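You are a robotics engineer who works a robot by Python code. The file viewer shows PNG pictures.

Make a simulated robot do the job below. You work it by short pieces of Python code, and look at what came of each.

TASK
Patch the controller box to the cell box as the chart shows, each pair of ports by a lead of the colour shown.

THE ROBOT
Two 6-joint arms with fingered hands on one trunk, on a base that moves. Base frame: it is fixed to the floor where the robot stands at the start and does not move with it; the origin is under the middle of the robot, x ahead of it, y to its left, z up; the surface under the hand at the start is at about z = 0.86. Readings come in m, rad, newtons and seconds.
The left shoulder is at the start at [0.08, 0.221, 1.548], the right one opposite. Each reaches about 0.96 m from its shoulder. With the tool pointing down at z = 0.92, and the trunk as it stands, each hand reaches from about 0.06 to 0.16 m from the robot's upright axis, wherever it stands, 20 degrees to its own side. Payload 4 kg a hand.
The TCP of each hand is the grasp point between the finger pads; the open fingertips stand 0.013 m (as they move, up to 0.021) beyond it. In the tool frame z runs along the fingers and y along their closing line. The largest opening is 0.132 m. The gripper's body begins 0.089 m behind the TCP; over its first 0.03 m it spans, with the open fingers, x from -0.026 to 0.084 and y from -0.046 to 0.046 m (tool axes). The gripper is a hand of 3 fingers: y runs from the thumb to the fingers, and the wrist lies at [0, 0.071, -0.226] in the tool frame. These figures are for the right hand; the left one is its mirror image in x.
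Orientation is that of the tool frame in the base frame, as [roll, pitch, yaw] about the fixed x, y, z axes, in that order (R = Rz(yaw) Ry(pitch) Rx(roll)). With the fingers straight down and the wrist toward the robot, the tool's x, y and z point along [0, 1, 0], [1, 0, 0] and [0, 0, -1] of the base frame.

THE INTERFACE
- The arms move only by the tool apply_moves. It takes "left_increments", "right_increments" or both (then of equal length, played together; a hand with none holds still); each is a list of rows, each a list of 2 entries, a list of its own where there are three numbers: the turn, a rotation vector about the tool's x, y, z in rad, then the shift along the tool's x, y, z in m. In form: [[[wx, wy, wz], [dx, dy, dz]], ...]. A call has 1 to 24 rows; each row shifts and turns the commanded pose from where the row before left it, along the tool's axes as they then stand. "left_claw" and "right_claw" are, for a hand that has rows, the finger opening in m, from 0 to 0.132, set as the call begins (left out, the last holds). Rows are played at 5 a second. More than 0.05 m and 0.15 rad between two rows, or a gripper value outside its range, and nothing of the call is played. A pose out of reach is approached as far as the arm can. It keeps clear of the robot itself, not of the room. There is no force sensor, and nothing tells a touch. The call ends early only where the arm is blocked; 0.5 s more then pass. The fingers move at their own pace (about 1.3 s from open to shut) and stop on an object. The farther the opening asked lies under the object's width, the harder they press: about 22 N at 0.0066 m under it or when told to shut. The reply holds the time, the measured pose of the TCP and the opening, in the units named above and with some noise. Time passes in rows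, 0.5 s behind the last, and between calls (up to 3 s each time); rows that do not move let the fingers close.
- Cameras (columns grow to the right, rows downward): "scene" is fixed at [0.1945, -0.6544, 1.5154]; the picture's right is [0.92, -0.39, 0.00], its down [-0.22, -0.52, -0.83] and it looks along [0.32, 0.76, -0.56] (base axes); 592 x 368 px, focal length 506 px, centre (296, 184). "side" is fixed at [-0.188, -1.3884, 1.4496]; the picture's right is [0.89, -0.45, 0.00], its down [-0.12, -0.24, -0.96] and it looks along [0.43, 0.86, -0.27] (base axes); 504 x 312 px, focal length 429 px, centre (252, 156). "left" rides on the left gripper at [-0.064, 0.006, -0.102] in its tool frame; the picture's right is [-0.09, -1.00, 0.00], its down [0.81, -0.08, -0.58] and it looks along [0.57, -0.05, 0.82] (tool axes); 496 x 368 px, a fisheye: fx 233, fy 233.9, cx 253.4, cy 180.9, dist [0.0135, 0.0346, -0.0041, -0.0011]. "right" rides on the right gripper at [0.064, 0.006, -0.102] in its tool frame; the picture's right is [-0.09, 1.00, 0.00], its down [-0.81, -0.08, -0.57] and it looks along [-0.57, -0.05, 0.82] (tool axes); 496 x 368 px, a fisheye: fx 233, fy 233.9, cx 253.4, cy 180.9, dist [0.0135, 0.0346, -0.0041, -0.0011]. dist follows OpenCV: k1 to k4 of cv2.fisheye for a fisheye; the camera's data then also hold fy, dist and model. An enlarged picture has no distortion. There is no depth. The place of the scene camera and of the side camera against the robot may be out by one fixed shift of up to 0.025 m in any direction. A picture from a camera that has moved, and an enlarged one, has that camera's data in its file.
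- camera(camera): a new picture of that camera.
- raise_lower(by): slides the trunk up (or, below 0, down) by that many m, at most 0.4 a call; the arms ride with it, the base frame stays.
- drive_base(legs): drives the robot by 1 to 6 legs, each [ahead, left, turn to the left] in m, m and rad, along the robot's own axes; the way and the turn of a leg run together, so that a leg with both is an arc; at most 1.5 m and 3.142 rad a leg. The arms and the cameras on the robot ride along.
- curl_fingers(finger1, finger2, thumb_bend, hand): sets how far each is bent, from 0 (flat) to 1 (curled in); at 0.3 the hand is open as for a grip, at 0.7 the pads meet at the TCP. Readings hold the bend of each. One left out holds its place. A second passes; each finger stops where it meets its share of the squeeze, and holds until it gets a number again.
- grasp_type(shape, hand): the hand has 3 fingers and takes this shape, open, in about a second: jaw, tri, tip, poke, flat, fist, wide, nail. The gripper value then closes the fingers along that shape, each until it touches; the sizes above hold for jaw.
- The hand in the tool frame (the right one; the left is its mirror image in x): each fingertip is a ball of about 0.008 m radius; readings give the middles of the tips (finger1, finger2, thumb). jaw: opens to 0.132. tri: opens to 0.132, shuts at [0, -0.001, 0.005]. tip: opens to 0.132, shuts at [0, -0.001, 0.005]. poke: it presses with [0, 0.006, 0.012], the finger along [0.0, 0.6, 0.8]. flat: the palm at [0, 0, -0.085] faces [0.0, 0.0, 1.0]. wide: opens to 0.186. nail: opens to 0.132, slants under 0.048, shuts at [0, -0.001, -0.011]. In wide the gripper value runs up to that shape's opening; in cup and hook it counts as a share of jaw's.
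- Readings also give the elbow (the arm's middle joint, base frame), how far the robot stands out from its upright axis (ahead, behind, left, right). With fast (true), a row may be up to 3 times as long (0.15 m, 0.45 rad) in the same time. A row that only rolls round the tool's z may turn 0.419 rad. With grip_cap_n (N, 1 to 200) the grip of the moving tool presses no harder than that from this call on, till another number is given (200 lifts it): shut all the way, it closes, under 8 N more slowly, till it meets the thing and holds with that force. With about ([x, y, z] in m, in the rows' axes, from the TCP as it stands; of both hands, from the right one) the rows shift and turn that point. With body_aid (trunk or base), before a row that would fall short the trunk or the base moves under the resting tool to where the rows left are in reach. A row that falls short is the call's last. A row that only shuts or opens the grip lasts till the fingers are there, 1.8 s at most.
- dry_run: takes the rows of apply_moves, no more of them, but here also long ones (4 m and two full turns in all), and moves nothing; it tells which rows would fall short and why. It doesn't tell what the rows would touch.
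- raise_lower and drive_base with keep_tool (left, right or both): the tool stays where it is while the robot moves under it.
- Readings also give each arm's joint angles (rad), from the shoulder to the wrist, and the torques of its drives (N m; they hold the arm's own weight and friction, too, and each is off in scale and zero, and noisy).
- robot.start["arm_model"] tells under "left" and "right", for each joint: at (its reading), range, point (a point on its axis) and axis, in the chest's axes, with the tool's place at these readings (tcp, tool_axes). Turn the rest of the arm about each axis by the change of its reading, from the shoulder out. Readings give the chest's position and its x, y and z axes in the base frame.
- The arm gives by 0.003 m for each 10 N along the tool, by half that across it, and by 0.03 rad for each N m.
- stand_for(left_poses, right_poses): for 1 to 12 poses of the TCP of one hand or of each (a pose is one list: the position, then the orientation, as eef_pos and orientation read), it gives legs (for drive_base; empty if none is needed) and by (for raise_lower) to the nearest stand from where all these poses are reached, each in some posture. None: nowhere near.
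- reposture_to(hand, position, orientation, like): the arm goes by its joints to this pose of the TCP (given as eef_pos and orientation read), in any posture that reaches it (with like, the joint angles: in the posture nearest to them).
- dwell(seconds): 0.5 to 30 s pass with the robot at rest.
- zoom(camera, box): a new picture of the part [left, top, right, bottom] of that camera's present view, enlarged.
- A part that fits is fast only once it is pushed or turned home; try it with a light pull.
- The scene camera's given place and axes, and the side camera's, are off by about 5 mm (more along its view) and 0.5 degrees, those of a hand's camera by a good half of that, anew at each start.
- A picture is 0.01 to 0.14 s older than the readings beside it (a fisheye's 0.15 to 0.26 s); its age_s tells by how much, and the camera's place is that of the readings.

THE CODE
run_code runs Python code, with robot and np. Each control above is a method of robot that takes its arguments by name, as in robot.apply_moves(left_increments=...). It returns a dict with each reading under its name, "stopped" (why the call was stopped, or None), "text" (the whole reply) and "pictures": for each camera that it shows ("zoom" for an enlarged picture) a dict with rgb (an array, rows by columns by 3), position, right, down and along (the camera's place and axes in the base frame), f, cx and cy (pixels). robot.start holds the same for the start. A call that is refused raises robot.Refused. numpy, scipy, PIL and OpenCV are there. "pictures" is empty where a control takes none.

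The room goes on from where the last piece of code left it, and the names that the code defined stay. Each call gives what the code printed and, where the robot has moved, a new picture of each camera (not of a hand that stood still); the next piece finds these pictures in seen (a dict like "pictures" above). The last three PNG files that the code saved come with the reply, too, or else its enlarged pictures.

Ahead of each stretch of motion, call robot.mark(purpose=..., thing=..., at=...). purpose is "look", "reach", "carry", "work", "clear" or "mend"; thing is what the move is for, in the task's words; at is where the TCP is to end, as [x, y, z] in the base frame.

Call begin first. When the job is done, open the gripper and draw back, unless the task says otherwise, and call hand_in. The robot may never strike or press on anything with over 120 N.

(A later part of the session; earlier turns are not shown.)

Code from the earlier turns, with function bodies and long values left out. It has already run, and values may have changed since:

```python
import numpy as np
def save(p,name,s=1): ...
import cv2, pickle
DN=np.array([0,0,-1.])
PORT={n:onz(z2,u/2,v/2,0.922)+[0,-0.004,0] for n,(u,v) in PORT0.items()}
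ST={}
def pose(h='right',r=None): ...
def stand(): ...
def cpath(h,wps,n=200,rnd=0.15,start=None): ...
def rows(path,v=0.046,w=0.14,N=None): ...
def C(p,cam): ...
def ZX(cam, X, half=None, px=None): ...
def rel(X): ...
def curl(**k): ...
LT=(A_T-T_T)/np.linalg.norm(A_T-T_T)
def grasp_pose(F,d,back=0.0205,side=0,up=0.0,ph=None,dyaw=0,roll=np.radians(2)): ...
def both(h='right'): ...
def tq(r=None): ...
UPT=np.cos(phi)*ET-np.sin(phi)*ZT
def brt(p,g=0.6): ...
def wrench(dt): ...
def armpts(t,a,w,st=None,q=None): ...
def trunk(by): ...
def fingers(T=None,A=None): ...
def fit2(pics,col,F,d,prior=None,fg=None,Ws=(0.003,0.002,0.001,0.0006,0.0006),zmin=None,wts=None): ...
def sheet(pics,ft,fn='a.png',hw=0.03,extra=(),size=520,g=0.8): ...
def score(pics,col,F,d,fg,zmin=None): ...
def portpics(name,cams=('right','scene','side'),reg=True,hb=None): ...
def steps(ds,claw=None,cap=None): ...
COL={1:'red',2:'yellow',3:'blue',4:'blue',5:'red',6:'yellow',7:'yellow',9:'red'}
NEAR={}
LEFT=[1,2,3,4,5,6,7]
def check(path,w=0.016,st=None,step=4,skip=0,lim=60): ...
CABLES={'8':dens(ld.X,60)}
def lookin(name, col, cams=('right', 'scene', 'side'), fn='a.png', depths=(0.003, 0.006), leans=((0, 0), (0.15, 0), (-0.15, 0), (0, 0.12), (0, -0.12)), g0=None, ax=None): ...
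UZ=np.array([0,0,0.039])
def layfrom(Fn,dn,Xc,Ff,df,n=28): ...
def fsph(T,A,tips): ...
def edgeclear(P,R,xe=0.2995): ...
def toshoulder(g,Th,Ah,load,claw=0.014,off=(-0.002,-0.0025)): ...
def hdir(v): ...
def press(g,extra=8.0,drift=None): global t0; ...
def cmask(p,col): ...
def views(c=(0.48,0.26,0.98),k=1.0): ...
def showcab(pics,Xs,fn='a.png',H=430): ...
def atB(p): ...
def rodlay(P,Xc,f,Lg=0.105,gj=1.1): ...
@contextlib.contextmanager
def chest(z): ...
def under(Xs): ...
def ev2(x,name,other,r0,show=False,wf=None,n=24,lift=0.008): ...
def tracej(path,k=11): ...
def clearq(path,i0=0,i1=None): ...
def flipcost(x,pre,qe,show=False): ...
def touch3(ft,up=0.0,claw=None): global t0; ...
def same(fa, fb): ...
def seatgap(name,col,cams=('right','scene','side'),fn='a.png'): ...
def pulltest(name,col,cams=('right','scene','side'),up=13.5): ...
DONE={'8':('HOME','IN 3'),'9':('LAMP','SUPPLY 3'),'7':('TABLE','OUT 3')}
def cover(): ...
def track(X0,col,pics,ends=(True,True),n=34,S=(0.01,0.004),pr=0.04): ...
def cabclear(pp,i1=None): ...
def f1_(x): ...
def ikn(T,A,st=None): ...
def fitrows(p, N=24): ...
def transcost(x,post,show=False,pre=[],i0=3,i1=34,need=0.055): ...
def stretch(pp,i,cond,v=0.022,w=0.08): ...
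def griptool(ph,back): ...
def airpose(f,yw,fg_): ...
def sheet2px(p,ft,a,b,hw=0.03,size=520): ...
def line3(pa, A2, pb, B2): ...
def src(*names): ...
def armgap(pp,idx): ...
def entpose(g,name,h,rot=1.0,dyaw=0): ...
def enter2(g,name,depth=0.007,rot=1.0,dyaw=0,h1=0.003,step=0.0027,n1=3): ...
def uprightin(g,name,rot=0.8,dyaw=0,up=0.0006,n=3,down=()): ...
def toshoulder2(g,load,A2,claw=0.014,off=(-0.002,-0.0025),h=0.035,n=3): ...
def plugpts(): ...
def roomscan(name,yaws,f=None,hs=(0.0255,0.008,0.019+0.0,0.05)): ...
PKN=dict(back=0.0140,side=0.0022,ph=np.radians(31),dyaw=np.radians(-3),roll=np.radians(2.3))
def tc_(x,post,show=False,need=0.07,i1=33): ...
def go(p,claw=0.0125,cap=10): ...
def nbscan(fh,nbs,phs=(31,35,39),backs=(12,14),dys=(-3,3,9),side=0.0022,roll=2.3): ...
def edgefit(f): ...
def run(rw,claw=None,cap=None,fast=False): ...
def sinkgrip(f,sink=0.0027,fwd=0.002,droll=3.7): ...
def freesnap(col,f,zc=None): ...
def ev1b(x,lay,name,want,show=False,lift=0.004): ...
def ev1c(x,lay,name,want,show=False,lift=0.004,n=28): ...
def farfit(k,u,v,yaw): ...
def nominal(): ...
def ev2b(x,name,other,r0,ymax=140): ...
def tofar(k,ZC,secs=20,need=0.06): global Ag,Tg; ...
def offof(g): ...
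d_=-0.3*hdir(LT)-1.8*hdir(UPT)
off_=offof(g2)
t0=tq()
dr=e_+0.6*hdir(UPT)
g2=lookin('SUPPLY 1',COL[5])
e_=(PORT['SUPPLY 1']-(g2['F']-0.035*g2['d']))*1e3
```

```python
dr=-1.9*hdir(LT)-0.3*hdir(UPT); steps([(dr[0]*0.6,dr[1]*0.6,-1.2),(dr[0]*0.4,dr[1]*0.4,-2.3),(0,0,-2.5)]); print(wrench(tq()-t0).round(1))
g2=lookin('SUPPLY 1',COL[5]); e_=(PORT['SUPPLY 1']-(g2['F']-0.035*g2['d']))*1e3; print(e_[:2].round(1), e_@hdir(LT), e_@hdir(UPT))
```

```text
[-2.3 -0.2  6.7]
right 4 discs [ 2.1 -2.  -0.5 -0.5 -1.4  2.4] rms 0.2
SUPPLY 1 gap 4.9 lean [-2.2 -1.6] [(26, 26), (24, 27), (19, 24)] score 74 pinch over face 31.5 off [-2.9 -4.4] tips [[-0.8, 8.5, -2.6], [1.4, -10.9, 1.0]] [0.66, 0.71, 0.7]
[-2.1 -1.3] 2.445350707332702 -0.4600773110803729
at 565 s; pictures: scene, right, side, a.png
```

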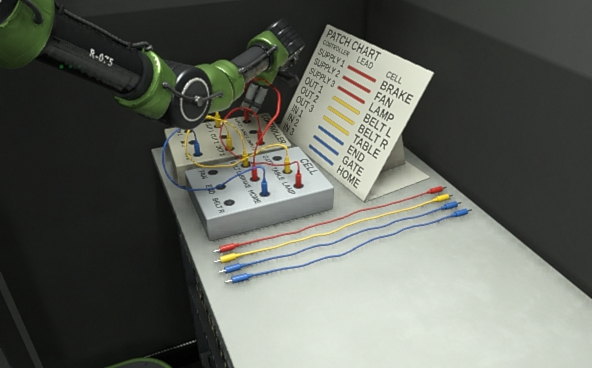

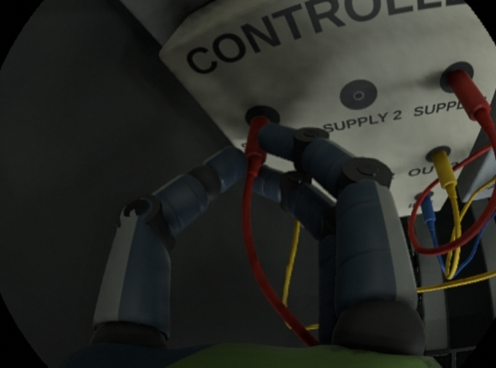

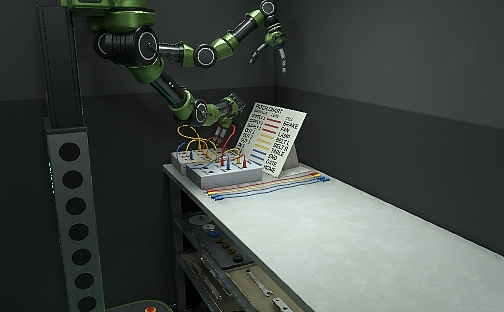

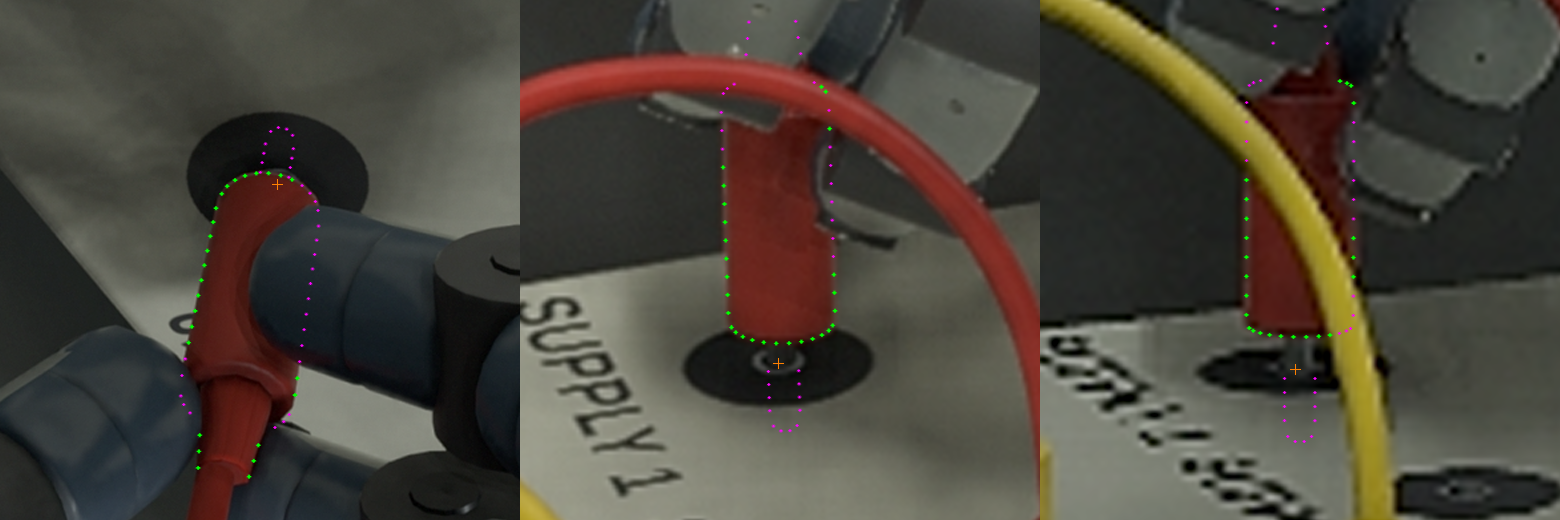

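```python
robot.mark(purpose='mend',thing='red lead: plug in SUPPLY 1 (thumb slid off its shoulder)',at=(both()[0]+[0,0,0.006]).tolist())
gu=dict(g2,F=PORT['SUPPLY 1']+[0,0,g2['gap']]-0.3*g2['gap']*g2['d']*[1,1,0],d=(DN+0.3*g2['d']*[1,1,0]))
toshoulder2(gu,6.5,both()[1],off=(-0.001,-0.0015))
g2=lookin('SUPPLY 1',COL[5])
```

```text
shift [-0.3 -3.3  5.9]
right 4 discs [ 2.  -1.4  1.7 -0.2  0.1  1.7] rms 0.08
SUPPLY 1 gap 4.8 lean [-0.7  1.1] [(25, 35), (24, 25), (20, 27)] score 85 pinch over face 32.7 off [-1.2 -2.6] tips [[1.2, 18.0, 0.8], [-0.7, -16.7, -1.0]] [0.66, 0.65, 0.65]
at 567 s; pictures: scene, right, side, a.png
```

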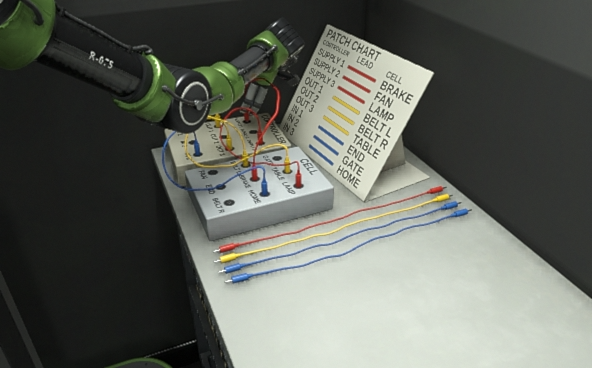

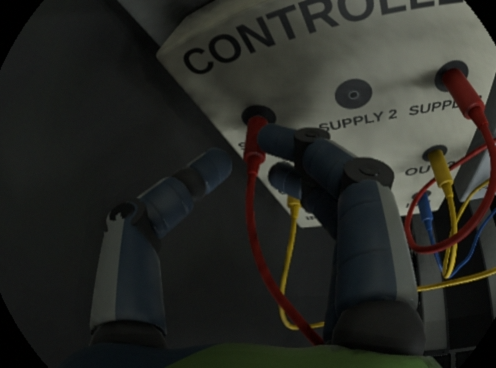

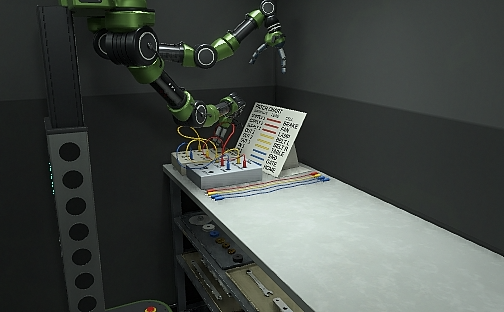

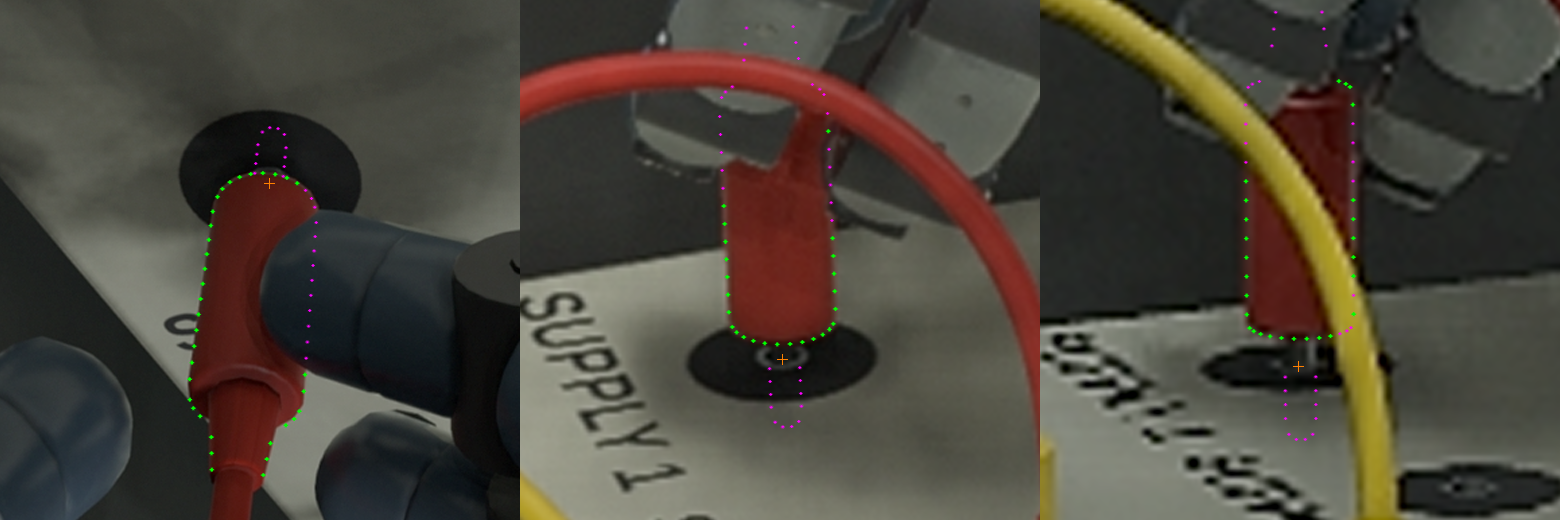

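```python
d_=1.3*hdir(UPT); steps([(d_[0],d_[1],2.4)])
g2=lookin('SUPPLY 1',COL[5]); off_=offof(g2)
if abs(off_[0]+1)<1.6 and -2.0<off_[1]<0.1:
    curl(finger2=0.705,thumb_bend=0.725)
    g2=lookin('SUPPLY 1',COL[5]); e_=(PORT['SUPPLY 1']-(g2['F']-0.035*g2['d']))*1e3; print(e_[:2].round(1), e_@hdir(LT), e_@hdir(UPT))
```

```text
right 5 discs [ 2.9 -2.4  0.7 -0.5 -0.2  2.6] rms 0.2
SUPPLY 1 gap 4.8 lean [-0.9  1.3] [(27, 36), (25, 27), (22, 31)] score 90 pinch over face 34.9 off [-1.7 -1.6] tips [[0.4, 16.2, 0.5], [-0.7, -16.7, -1.0]] [0.66, 0.66, 0.65]
bend [0.66, 0.69, 0.72] tips rel [[9.47, 6.35, 20.69], [0.21, 10.79, -1.56], [0.22, -6.58, 3.13]] w 0.0089
right 5 discs [ 3.9 -0.9 -0.2  0.8 -0.7  2.3] rms 0.07
SUPPLY 1 gap 4.8 lean [-0.6  1.3] [(22, 22), (27, 28), (23, 29)] score 77 pinch over face 36.0 off [ 0.4 -0.6] tips [[0.2, 10.8, -1.6], [0.2, -6.6, 3.1]] [0.66, 0.69, 0.72]
[-0.7  0.9] -0.0841881755275887 -1.1343118272350194
at 569 s; pictures: scene, right, side, a.png
```

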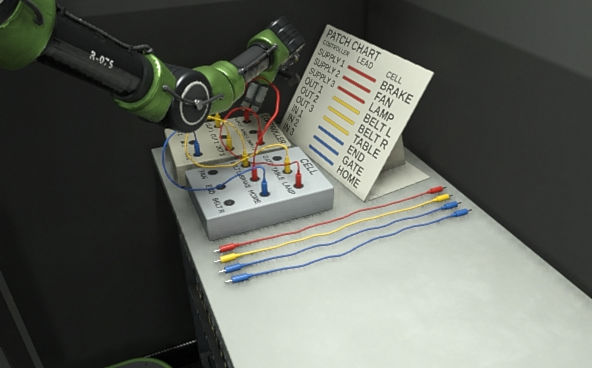

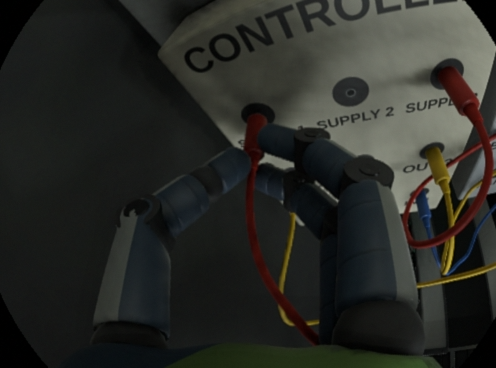

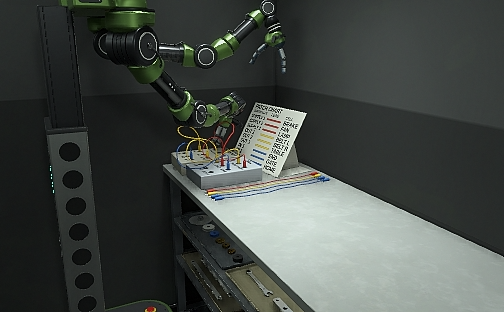

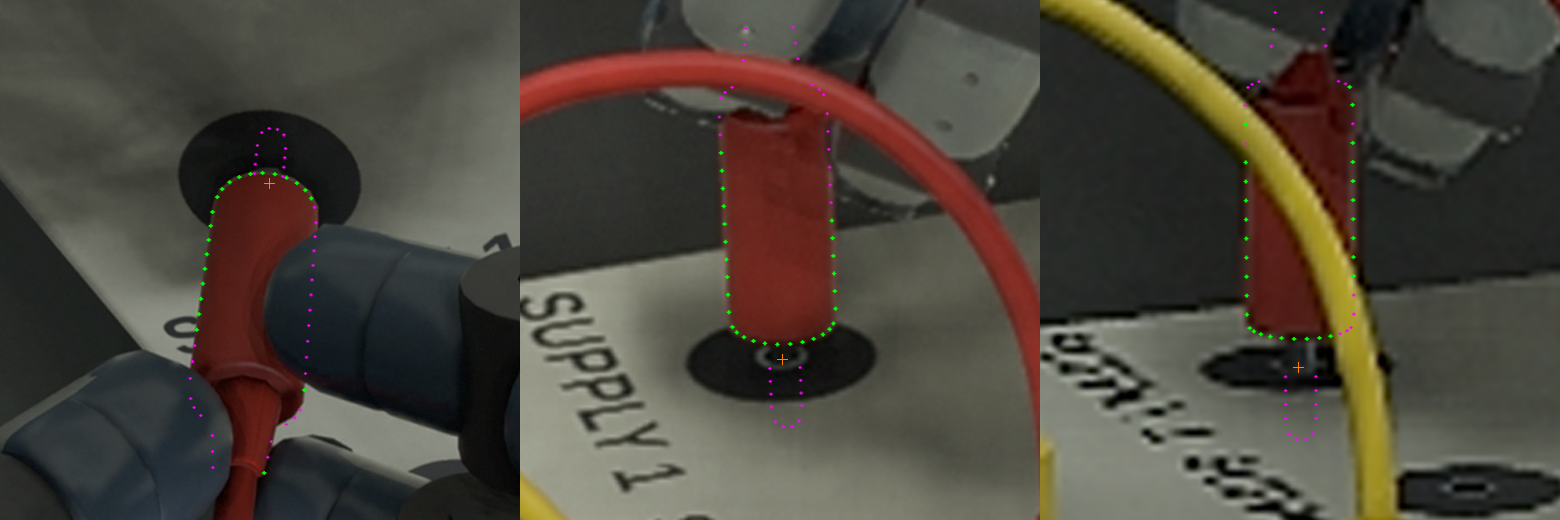

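```python
robot.mark(purpose='work',thing='red lead: plug into SUPPLY 1',at=(both()[0]+[0,0,-0.013]).tolist())
g2['P']=PORT['SUPPLY 1']; press(g2,extra=8.7,drift=0.7*hdir(UPT)); s_=seatgap('SUPPLY 1',COL[5])
```

```text
drift [ 0.5 -0.5  0. ] force [-2.8  0.1 14.8] [0.66, 0.7, 0.7] [[-0.3, 9.8, -1.6], [0.9, -8.9, 2.1]]
right 4 discs [ 3.8 -1.3  0.6  0.5 -0.1  2.7] rms 0.12
SUPPLY 1 gap 3.9 lean [-2.4  1.9] [(20, 21), (29, 30), (24, 29)]
at 570 s; pictures: scene, right, side, a.png
```

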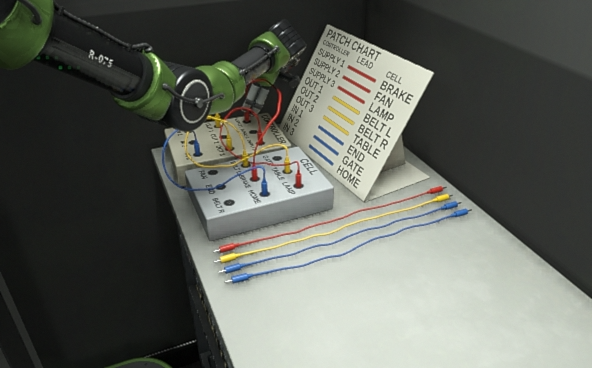

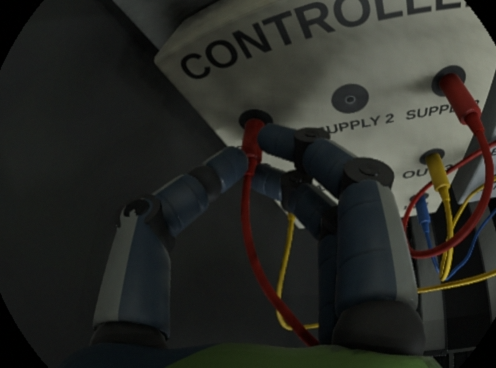

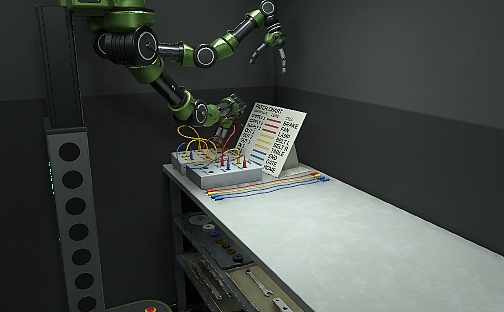

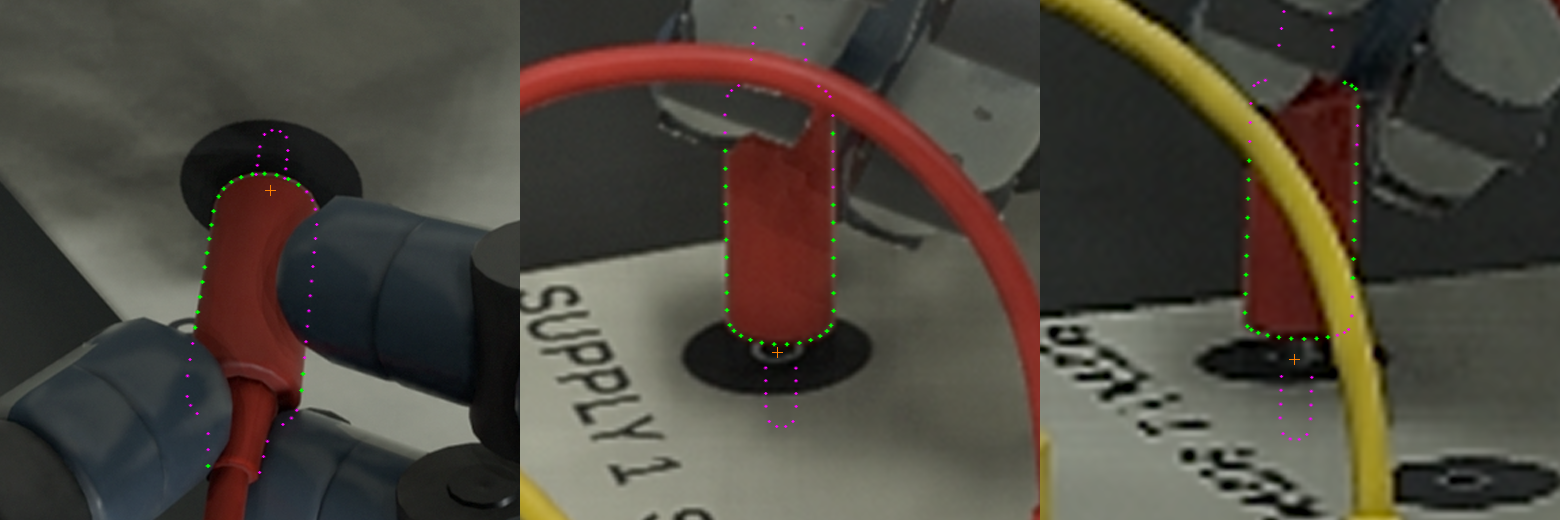

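```python
steps([(-1.2,0.7,0),(-1.1,0.6,0)]); print(wrench(tq()-t0).round(1),rel(ST['right_fingertips'])[1:].round(1).tolist()); s_=seatgap('SUPPLY 1',COL[5])
```

```text
[-1.7 -1.4 11.3] [[-0.3, 11.2, -2.4], [0.9, -8.9, 2.1]]
right 4 discs [ 3.6 -2.3  0.3 -0.1 -0.9  4.1] rms 0.12
SUPPLY 1 gap -0.7 lean [-1.3  1.1] [(11, 13), (19, 21), (15, 24)]
at 571 s; pictures: scene, right, side, a.png
```

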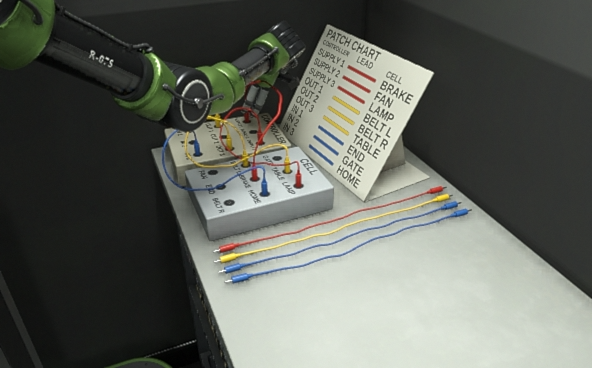

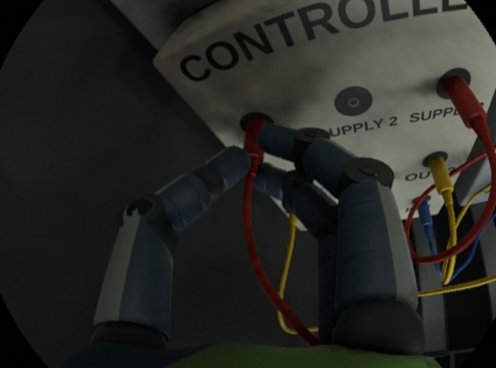

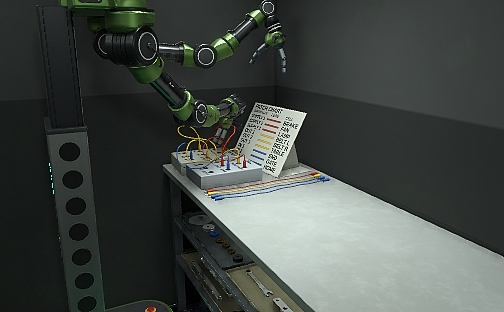

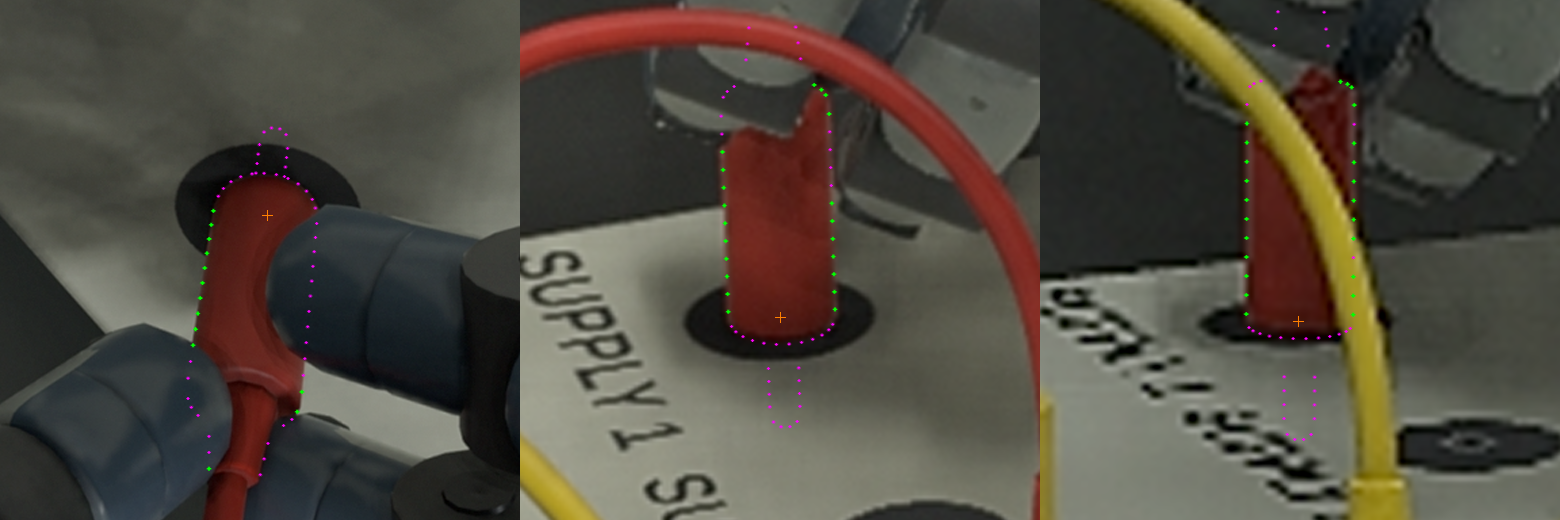

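```python
def seatgap(name,col,cams=('right','scene','side'),fn='a.png'):
    P=PORT[name]; pics=portpics(name,cams); fg=fingers(*both()); best=None
    for g0 in (0,0.002):
        ft=fit2(pics,col,P+[0,0,g0],DN*1.0,lambda F,d:np.r_[(F-P)[:2]/0.0006,d[:2]/0.03],fg,(0.0015,0.001,0.0006,0.0006),zmin=P[2]-0.0009); ft['score']=score(pics,col,ft['F'],ft['d'],fg,P[2]-0.0009)
        if best is None or ft['score']>best['score']: best=ft
    print(name,'gap %.1f'%((best['F']-P)[2]*1e3),'lean',np.degrees(best['d'][:2]).round(1),best['inl'])
    if fn: sheet(pics,best,fn,extra=[P])
    return best
s_=pulltest('SUPPLY 1',COL[5],up=14)
pics=views((0.52,0.34,1.04),1.3); save(np.hstack([cv2.resize(brt(p,0.7)['rgb'],(int(p['rgb'].shape[1]*480/p['rgb'].shape[0]),480),interpolation=cv2.INTER_AREA) for p in pics]),'b.png')
```

```text
pull [ 0.6  0.2 -0.1] [0.66, 0.69, 0.73] [[0.8, 10.5, -2.1], [-0.5, -8.9, 2.8]]
right 5 discs [ 2.6 -1.5  0.  -1.   1.1  2.3] rms 0.15
SUPPLY 1 gap -0.3 lean [-0.   1.1] [(27, 35), (32, 36), (27, 37)]
at 572 s; pictures: scene, right, side, a.png
```

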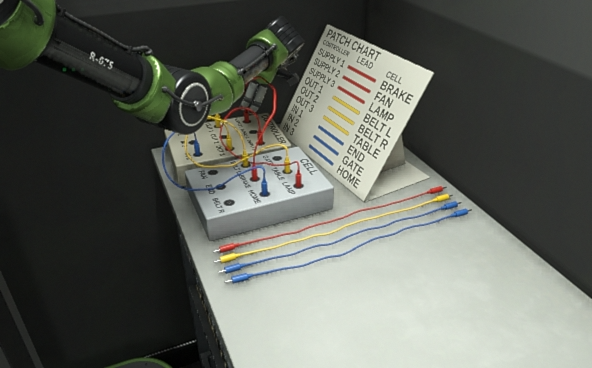

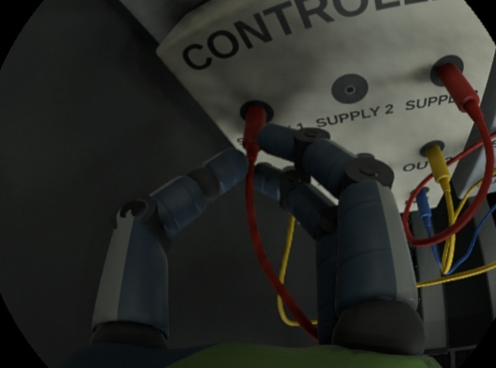

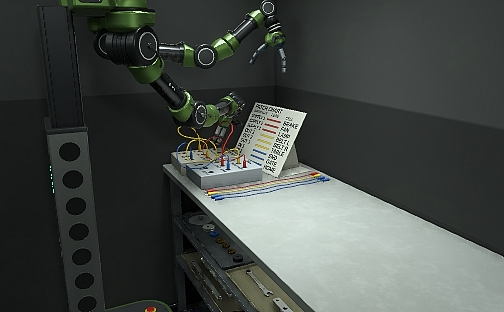

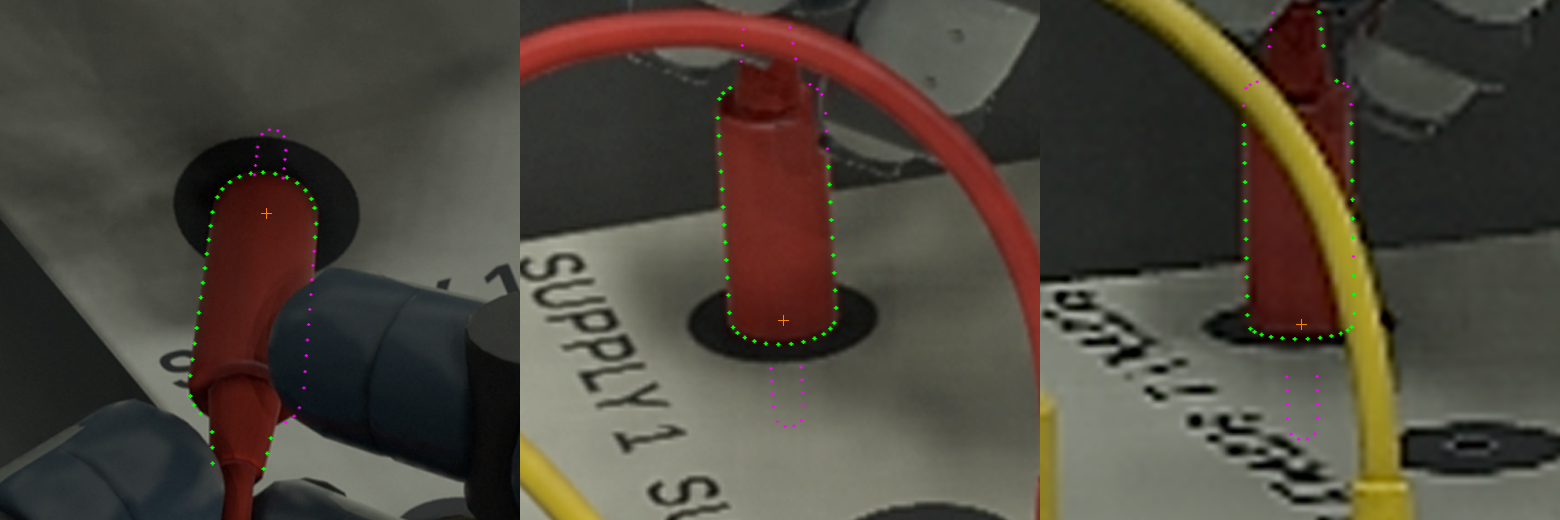

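```python
DONE['5']=('BRAKE','SUPPLY 1'); LEFT.remove(5)
pics=[C(ZX('scene',(0.52,0.34,1.03),px=130),'scene'),C(ZX('left',(0.52,0.34,1.03),px=70),'left'),C(ZX('side',(0.52,0.34,1.03),px=62),'side')]
Pb,Ps=PORT['BRAKE'],PORT['SUPPLY 1']
X0=np.array([Pb+UZ,Pb+[0.005,0.003,0.07],[0.51,0.23,1.05],[0.55,0.29,1.09],[0.55,0.36,1.10],[0.54,0.43,1.06],Ps+[0,0,0.08],Ps+UZ])
X5=track(X0,COL[5],pics,S=(0.03,0.015,0.006,0.003)); showcab(pics,[X5],H=480); print(X5[::2].round(3))
```

```text
[[0.469 0.192 0.959]
 [0.474 0.197 0.985]
 [0.485 0.2   1.009]
 [0.499 0.203 1.03 ]
 [0.516 0.21  1.049]
 [0.531 0.225 1.065]
 [0.54  0.249 1.072]
 [0.55  0.273 1.068]
 [0.56  0.296 1.059]
 [0.567 0.321 1.052]
 [0.57  0.347 1.052]
 [0.567 0.374 1.055]
 [0.558 0.399 1.055]
 [0.547 0.42  1.044]
 [0.538 0.437 1.024]
 [0.536 0.447 1.   ]
 [0.537 0.451 0.973]]
at 572 s; pictures: none, as the robot has not moved
```

```python
showcab(pics,[X5],H=440)
T,A=both(); print(A[:,2].round(2),hdir(UPT),hdir(LT)); print(rel((X5[14:]-T)@A).round(0))
```

```text
[-0.31  0.28 -0.91] [ 0.6665 -0.7455  0.    ] [-0.7455 -0.6665  0.    ]
[[-104.  113.  143.]
 [-100.  101.  138.]
 [ -95.   90.  132.]
 [ -91.   79.  126.]
 [ -89.   68.  119.]
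 [ -88.   57.  111.]
 [ -88.   48.  102.]
 [ -90.   40.   91.]
 [ -92.   33.   79.]
 [ -93.   27.   67.]
 [ -92.   23.   55.]
 [ -87.   19.   42.]
 [ -80.   17.   31.]
 [ -72.   14.   21.]
 [ -61.   12.   13.]
 [ -49.   10.    8.]
 [ -36.    7.    4.]
 [ -23.    5.    3.]
 [ -10.    4.    2.]
 [   4.    3.    3.]]
at 572 s; pictures: a.png
```

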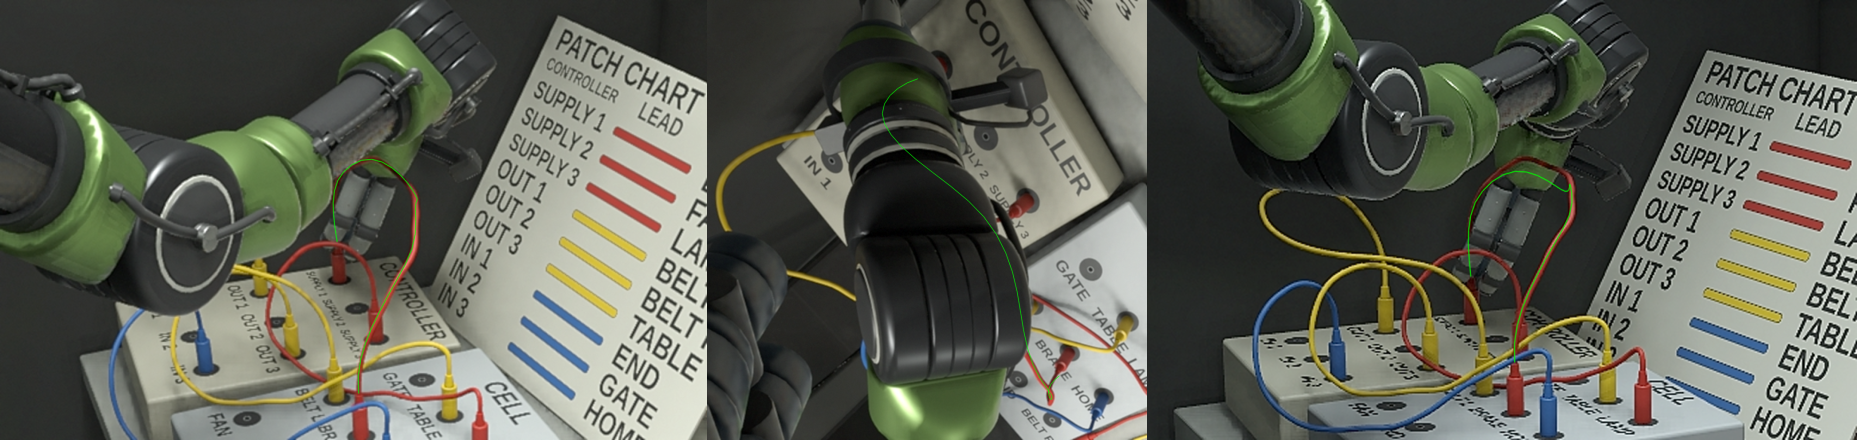

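```python
T,A=both(); ret=[(T-0.05*A[:,2]+0.002*hdir(UPT),A),(T-0.105*A[:,2]-0.012*hdir(LT)+0.005*hdir(UPT),A)]; pr=cpath('right',ret,start=(T,A)); print(check(pr,w=0.018)); print(pr[-1][0])
rw=rows(pr,v=0.024,w=0.1); print(robot.dry_run(right_increments=rw)['text'][:200])
```

```text
margin (0.32, 199, 6) body 0.33 dq 0.04 rows 4 qend [-0.57  0.88  0.94  0.76 -1.28  2.68] {'ctrl': (23, 'B0', 0), 'left': (25, 'T2', 0), 'leftarm': (-16, 'wrist', 199), 'cab9': (34, 'A2', 12), 'cab6': (55, 'A0', 0)}
[0.5898 0.4253 1.06  ]
every row is in reach
right fingertips at the last pose, as now bent (base frame): [[0.592, 0.408, 1.049], [0.574, 0.423, 1.058], [0.592, 0.431, 1.059]]
at 572 s; pictures: scene, side
```

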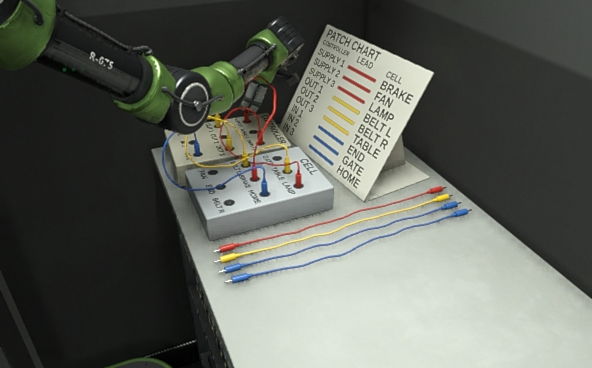

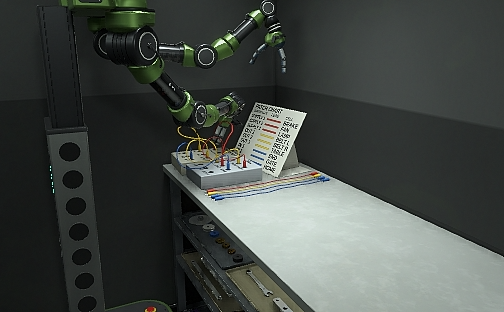

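```python
ret=[(T-0.035*A[:,2]+0.004*hdir(UPT),A),(T-0.055*A[:,2]-0.014*hdir(LT)+0.022*hdir(UPT),A)]; pr=cpath('right',ret,start=(T,A)); print(check(pr,w=0.018)); print(pr[-1][0])
tl_,al_=pose('left'); lf_=tl_+np.array(ST['left_fingertips'])@al_.T; P_,R_,N_=armpts(*pr[-1],0.018); cl_=(np.linalg.norm(P_[:,None]-lf_[None],axis=2).min(1)-R_).min(); print(cl_)
rw=rows(pr,v=0.02,w=0.1); d=robot.dry_run(right_increments=rw); assert 'every row is in reach' in d['text'] and cl_>0.04
robot.mark(purpose='clear',thing='red lead: plug in SUPPLY 1',at=(pr[-1][0]+[0,0,0.12]).tolist())
run(rw,claw=0.016,cap=10); print(ST['right_eef_pos'])
pics=[C(ZX('scene',(0.52,0.34,1.03),px=110),'scene'),C(ZX('side',(0.52,0.34,1.03),px=55),'side')]; showcab(pics,[])
```

```text
margin (0.36, 108, 6) body 0.33 dq 0.04 rows 2 qend [-0.57  0.86  0.85  0.78 -1.2   2.6 ] {'ctrl': (23, 'B0', 0), 'left': (25, 'T2', 0), 'face': (59, 'cam', 199), 'leftarm': (14, 'fore', 199), 'cab9': (34, 'A2', 24), 'cab6': (55, 'A0', 0)}
[0.587  0.4282 1.0147]
0.07865297981665079
[0.587, 0.4279, 1.0147]
at 574 s; pictures: scene, right, side, a.png
```

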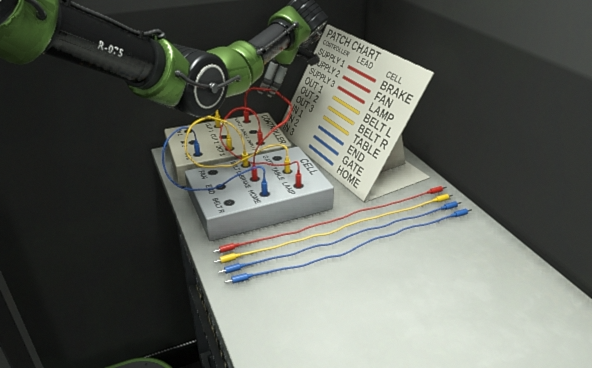

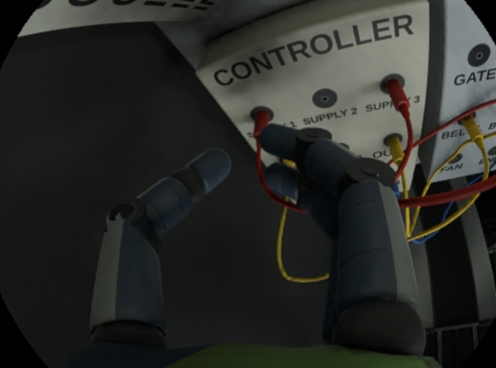

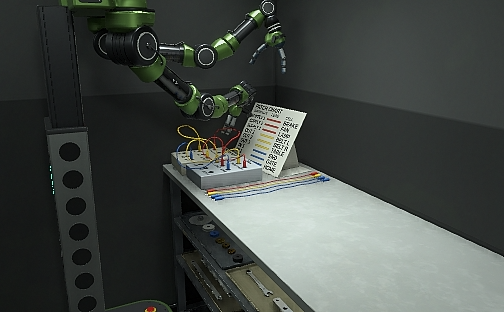

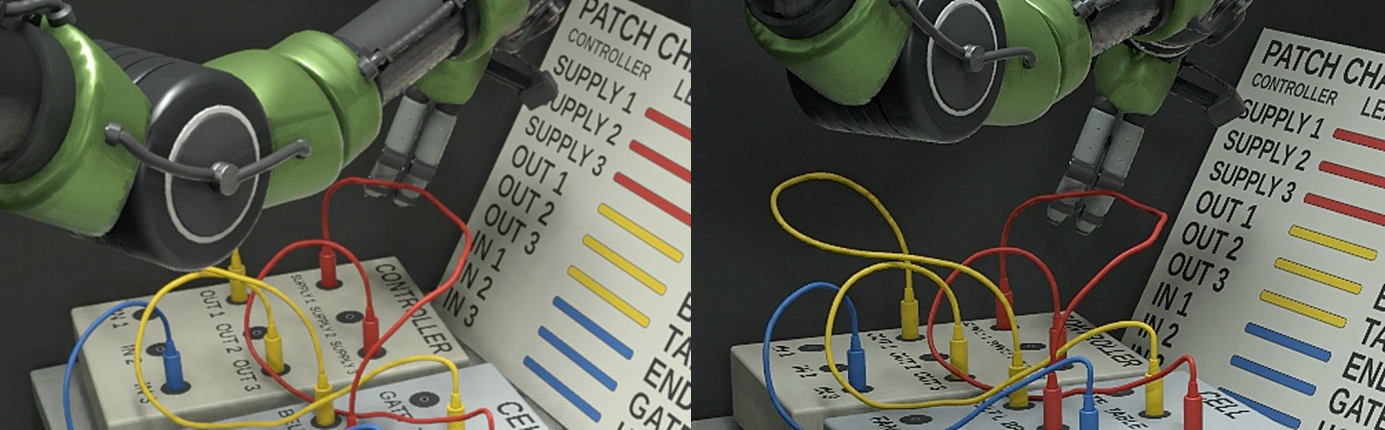

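```python
def nearscan(k,zs=(1.53,1.545,1.56,1.575,1.587),dy=-6):
    n_=NEAR[k]; Tg,Ag=grasp_pose(n_['F'],n_['d'],**dict(PKN,dyaw=np.radians(dy)))
    de=np.array([np.cos(np.radians(184)),np.sin(np.radians(184)),0]); Te,Ae=grasp_pose([0.2765,n_['F'][1]-0.012,0.8664],de,back=0.0135,up=-0.003,ph=np.radians(31),roll=np.radians(8))
    for z in zs:
        with chest(z):
            o=[]
            for t,a in ((Tg,Ag),(Tg+[0,0,0.018],Ag),(Te,Ae),(Te+[0,0,0.006],Ae)):
                q=ikn(t,a); o.append('none' if q is None else 'q3 %.2f q5 %.2f'%(q[3],q[5]))
            print(k,z,' | '.join(o))
for k in (4,3,2): nearscan(k)
```

```text
4 1.53 q3 0.71 q5 -1.91 | q3 0.84 q5 -1.99 | q3 1.05 q5 -1.99 | q3 1.08 q5 -2.01
4 1.545 q3 0.56 q5 -1.83 | q3 0.73 q5 -1.92 | q3 0.96 q5 -1.94 | q3 1.00 q5 -1.96
4 1.56 none | q3 0.59 q5 -1.85 | q3 0.86 q5 -1.89 | q3 0.90 q5 -1.91
4 1.575 none | q3 0.36 q5 -1.72 | q3 0.75 q5 -1.83 | q3 0.80 q5 -1.85
4 1.587 none | none | q3 0.63 q5 -1.77 | q3 0.69 q5 -1.80
3 1.53 q3 0.70 q5 -1.92 | q3 0.83 q5 -2.00 | q3 1.01 q5 -2.02 | q3 1.04 q5 -2.04
3 1.545 q3 0.55 q5 -1.84 | q3 0.72 q5 -1.94 | q3 0.92 q5 -1.97 | q3 0.96 q5 -1.99
3 1.56 none | q3 0.58 q5 -1.86 | q3 0.81 q5 -1.91 | q3 0.86 q5 -1.93
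3 1.575 none | q3 0.33 q5 -1.72 | q3 0.69 q5 -1.84 | q3 0.74 q5 -1.87
3 1.587 none | none | q3 0.55 q5 -1.77 | q3 0.63 q5 -1.81
2 1.53 q3 0.64 q5 -1.92 | q3 0.79 q5 -2.01 | q3 0.96 q5 -2.04 | q3 0.99 q5 -2.06
2 1.545 q3 0.46 q5 -1.82 | q3 0.67 q5 -1.94 | q3 0.86 q5 -1.98 | q3 0.90 q5 -2.00
2 1.56 none | q3 0.50 q5 -1.84 | q3 0.75 q5 -1.92 | q3 0.80 q5 -1.94
2 1.575 none | none | q3 0.61 q5 -1.84 | q3 0.67 q5 -1.87
2 1.587 none | none | q3 0.43 q5 -1.75 | q3 0.53 q5 -1.80
at 574 s; pictures: none, as the robot has not moved
```

```python
trunk(1.548-stand()[3]); print(stand(),ST['right_eef_pos'])
pics=views((0.50,0.30,0.98),1.35)
X0=np.array([Pb+UZ,Pb+[0.005,0.0,0.06],[0.52,0.20,1.01],[0.575,0.23,1.04],[0.59,0.30,1.04],[0.57,0.39,1.04],[0.54,0.44,1.02],Ps+[0,0,0.07],Ps+UZ])
CABLES['5']=track(X0,COL[5],pics,S=(0.03,0.015,0.006,0.003))
showcab(pics,list(CABLES.values())); cover(); print(CABLES['5'][::2].round(3))
```

```text
(0.0053, 0.1657, 0.002, 1.5482) [0.5872, 0.4277, 1.1501]
8 {'END': (11, 13)}
9 {'OUT 2': (21, 57)}
7 {'FAN': (17, 5)}
6 {'IN 1': (6, 128), 'IN 2': (18, 97)}
5 {'SUPPLY 2': (20, 111)}
[[0.469 0.192 0.96 ]
 [0.473 0.192 0.987]
 [0.487 0.19  1.01 ]
 [0.509 0.19  1.027]
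 [0.533 0.197 1.038]
 [0.553 0.214 1.043]
 [0.568 0.236 1.046]
 [0.577 0.261 1.045]
 [0.579 0.287 1.044]
 [0.577 0.314 1.045]
 [0.57  0.34  1.045]
 [0.562 0.364 1.04 ]
 [0.556 0.389 1.033]
 [0.553 0.414 1.026]
 [0.549 0.437 1.016]
 [0.541 0.451 0.997]
 [0.538 0.453 0.972]]
at 576 s; pictures: scene, right, left, side, a.png
```

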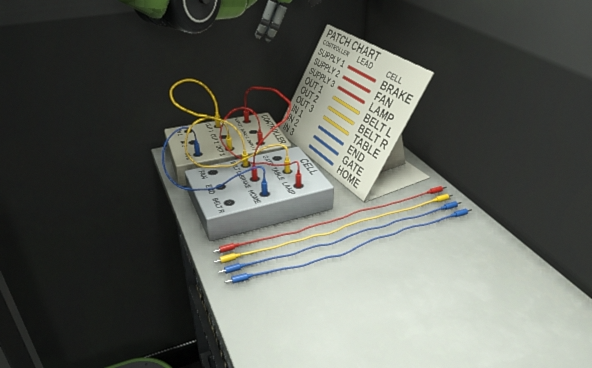

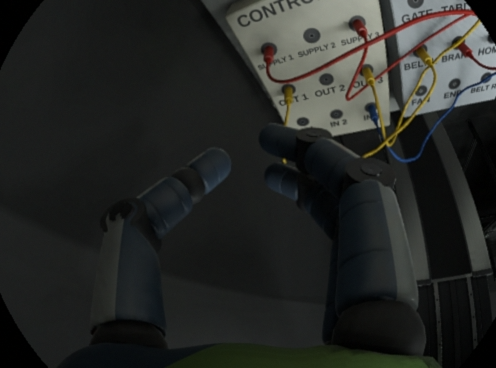

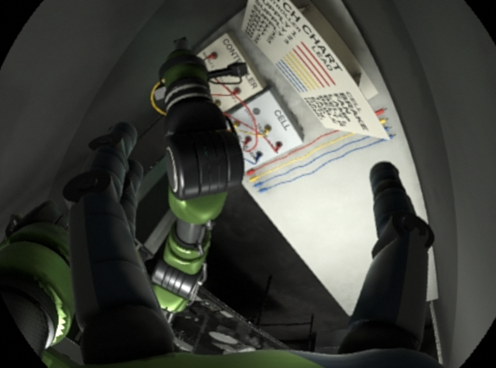

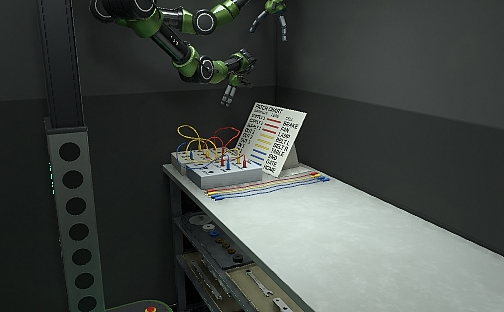

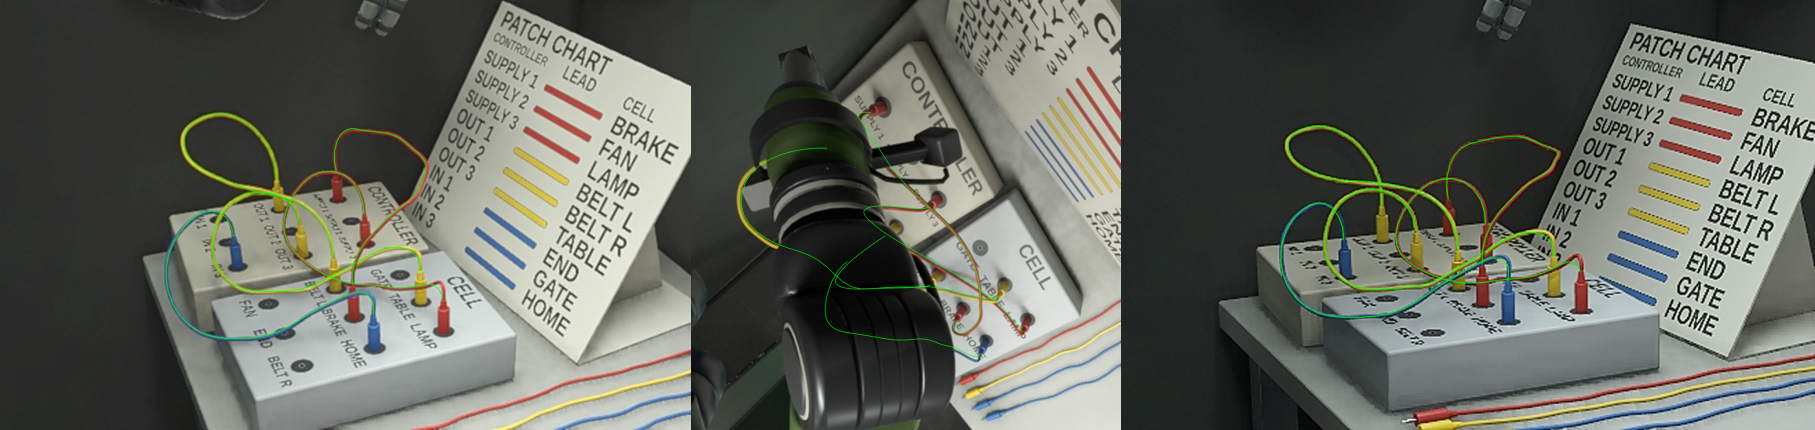

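```python
for k in '6789': CABLES[k]=track(CABLES[k],COL[int(k)],[pics[0],pics[2]],S=(0.004,0.003),pr=0.01)
print('GATE'); roomscan('GATE',range(-30,70,15))
print('END'); roomscan('END',range(-15,70,15))
with chest(1.43):
    print('IN 2'); roomscan('IN 2',range(140,215,15)); print('IN 1'); roomscan('IN 1',range(140,200,15))
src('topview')
```

```text
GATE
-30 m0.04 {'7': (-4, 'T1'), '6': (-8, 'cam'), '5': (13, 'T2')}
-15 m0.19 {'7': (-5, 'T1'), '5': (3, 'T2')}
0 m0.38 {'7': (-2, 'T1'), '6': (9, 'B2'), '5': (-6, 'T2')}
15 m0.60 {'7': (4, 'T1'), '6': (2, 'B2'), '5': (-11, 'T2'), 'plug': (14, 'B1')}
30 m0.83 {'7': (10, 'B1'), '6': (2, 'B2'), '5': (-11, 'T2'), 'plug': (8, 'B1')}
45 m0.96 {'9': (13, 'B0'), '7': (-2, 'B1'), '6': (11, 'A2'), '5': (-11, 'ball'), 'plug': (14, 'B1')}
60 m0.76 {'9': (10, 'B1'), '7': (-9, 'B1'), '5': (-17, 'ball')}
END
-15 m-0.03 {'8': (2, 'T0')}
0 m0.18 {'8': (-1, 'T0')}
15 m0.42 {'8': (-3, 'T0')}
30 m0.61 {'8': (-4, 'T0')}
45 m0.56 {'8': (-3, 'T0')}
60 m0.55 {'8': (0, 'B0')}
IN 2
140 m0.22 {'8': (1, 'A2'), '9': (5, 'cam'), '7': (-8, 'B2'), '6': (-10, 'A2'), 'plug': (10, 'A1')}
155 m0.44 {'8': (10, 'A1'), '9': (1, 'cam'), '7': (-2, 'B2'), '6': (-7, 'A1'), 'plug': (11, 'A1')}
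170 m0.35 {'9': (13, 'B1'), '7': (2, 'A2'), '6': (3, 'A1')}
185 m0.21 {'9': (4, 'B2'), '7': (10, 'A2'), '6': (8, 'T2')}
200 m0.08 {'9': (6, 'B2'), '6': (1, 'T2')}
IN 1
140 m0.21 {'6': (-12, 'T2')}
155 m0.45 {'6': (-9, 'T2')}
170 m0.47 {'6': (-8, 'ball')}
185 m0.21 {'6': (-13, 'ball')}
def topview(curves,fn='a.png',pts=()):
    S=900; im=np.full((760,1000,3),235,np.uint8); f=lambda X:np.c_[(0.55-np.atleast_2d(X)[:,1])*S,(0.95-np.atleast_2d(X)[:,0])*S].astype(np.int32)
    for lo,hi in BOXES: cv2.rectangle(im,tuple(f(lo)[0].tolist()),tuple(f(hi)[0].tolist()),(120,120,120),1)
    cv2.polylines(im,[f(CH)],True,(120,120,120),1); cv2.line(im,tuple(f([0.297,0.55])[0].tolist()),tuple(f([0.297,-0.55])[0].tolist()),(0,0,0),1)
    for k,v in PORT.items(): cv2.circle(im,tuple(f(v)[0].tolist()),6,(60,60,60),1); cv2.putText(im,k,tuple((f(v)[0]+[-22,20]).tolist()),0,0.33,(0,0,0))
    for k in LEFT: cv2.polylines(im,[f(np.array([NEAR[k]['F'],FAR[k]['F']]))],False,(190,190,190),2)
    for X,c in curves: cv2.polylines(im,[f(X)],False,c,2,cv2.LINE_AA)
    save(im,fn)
at 576 s; pictures: none, as the robot has not moved
```

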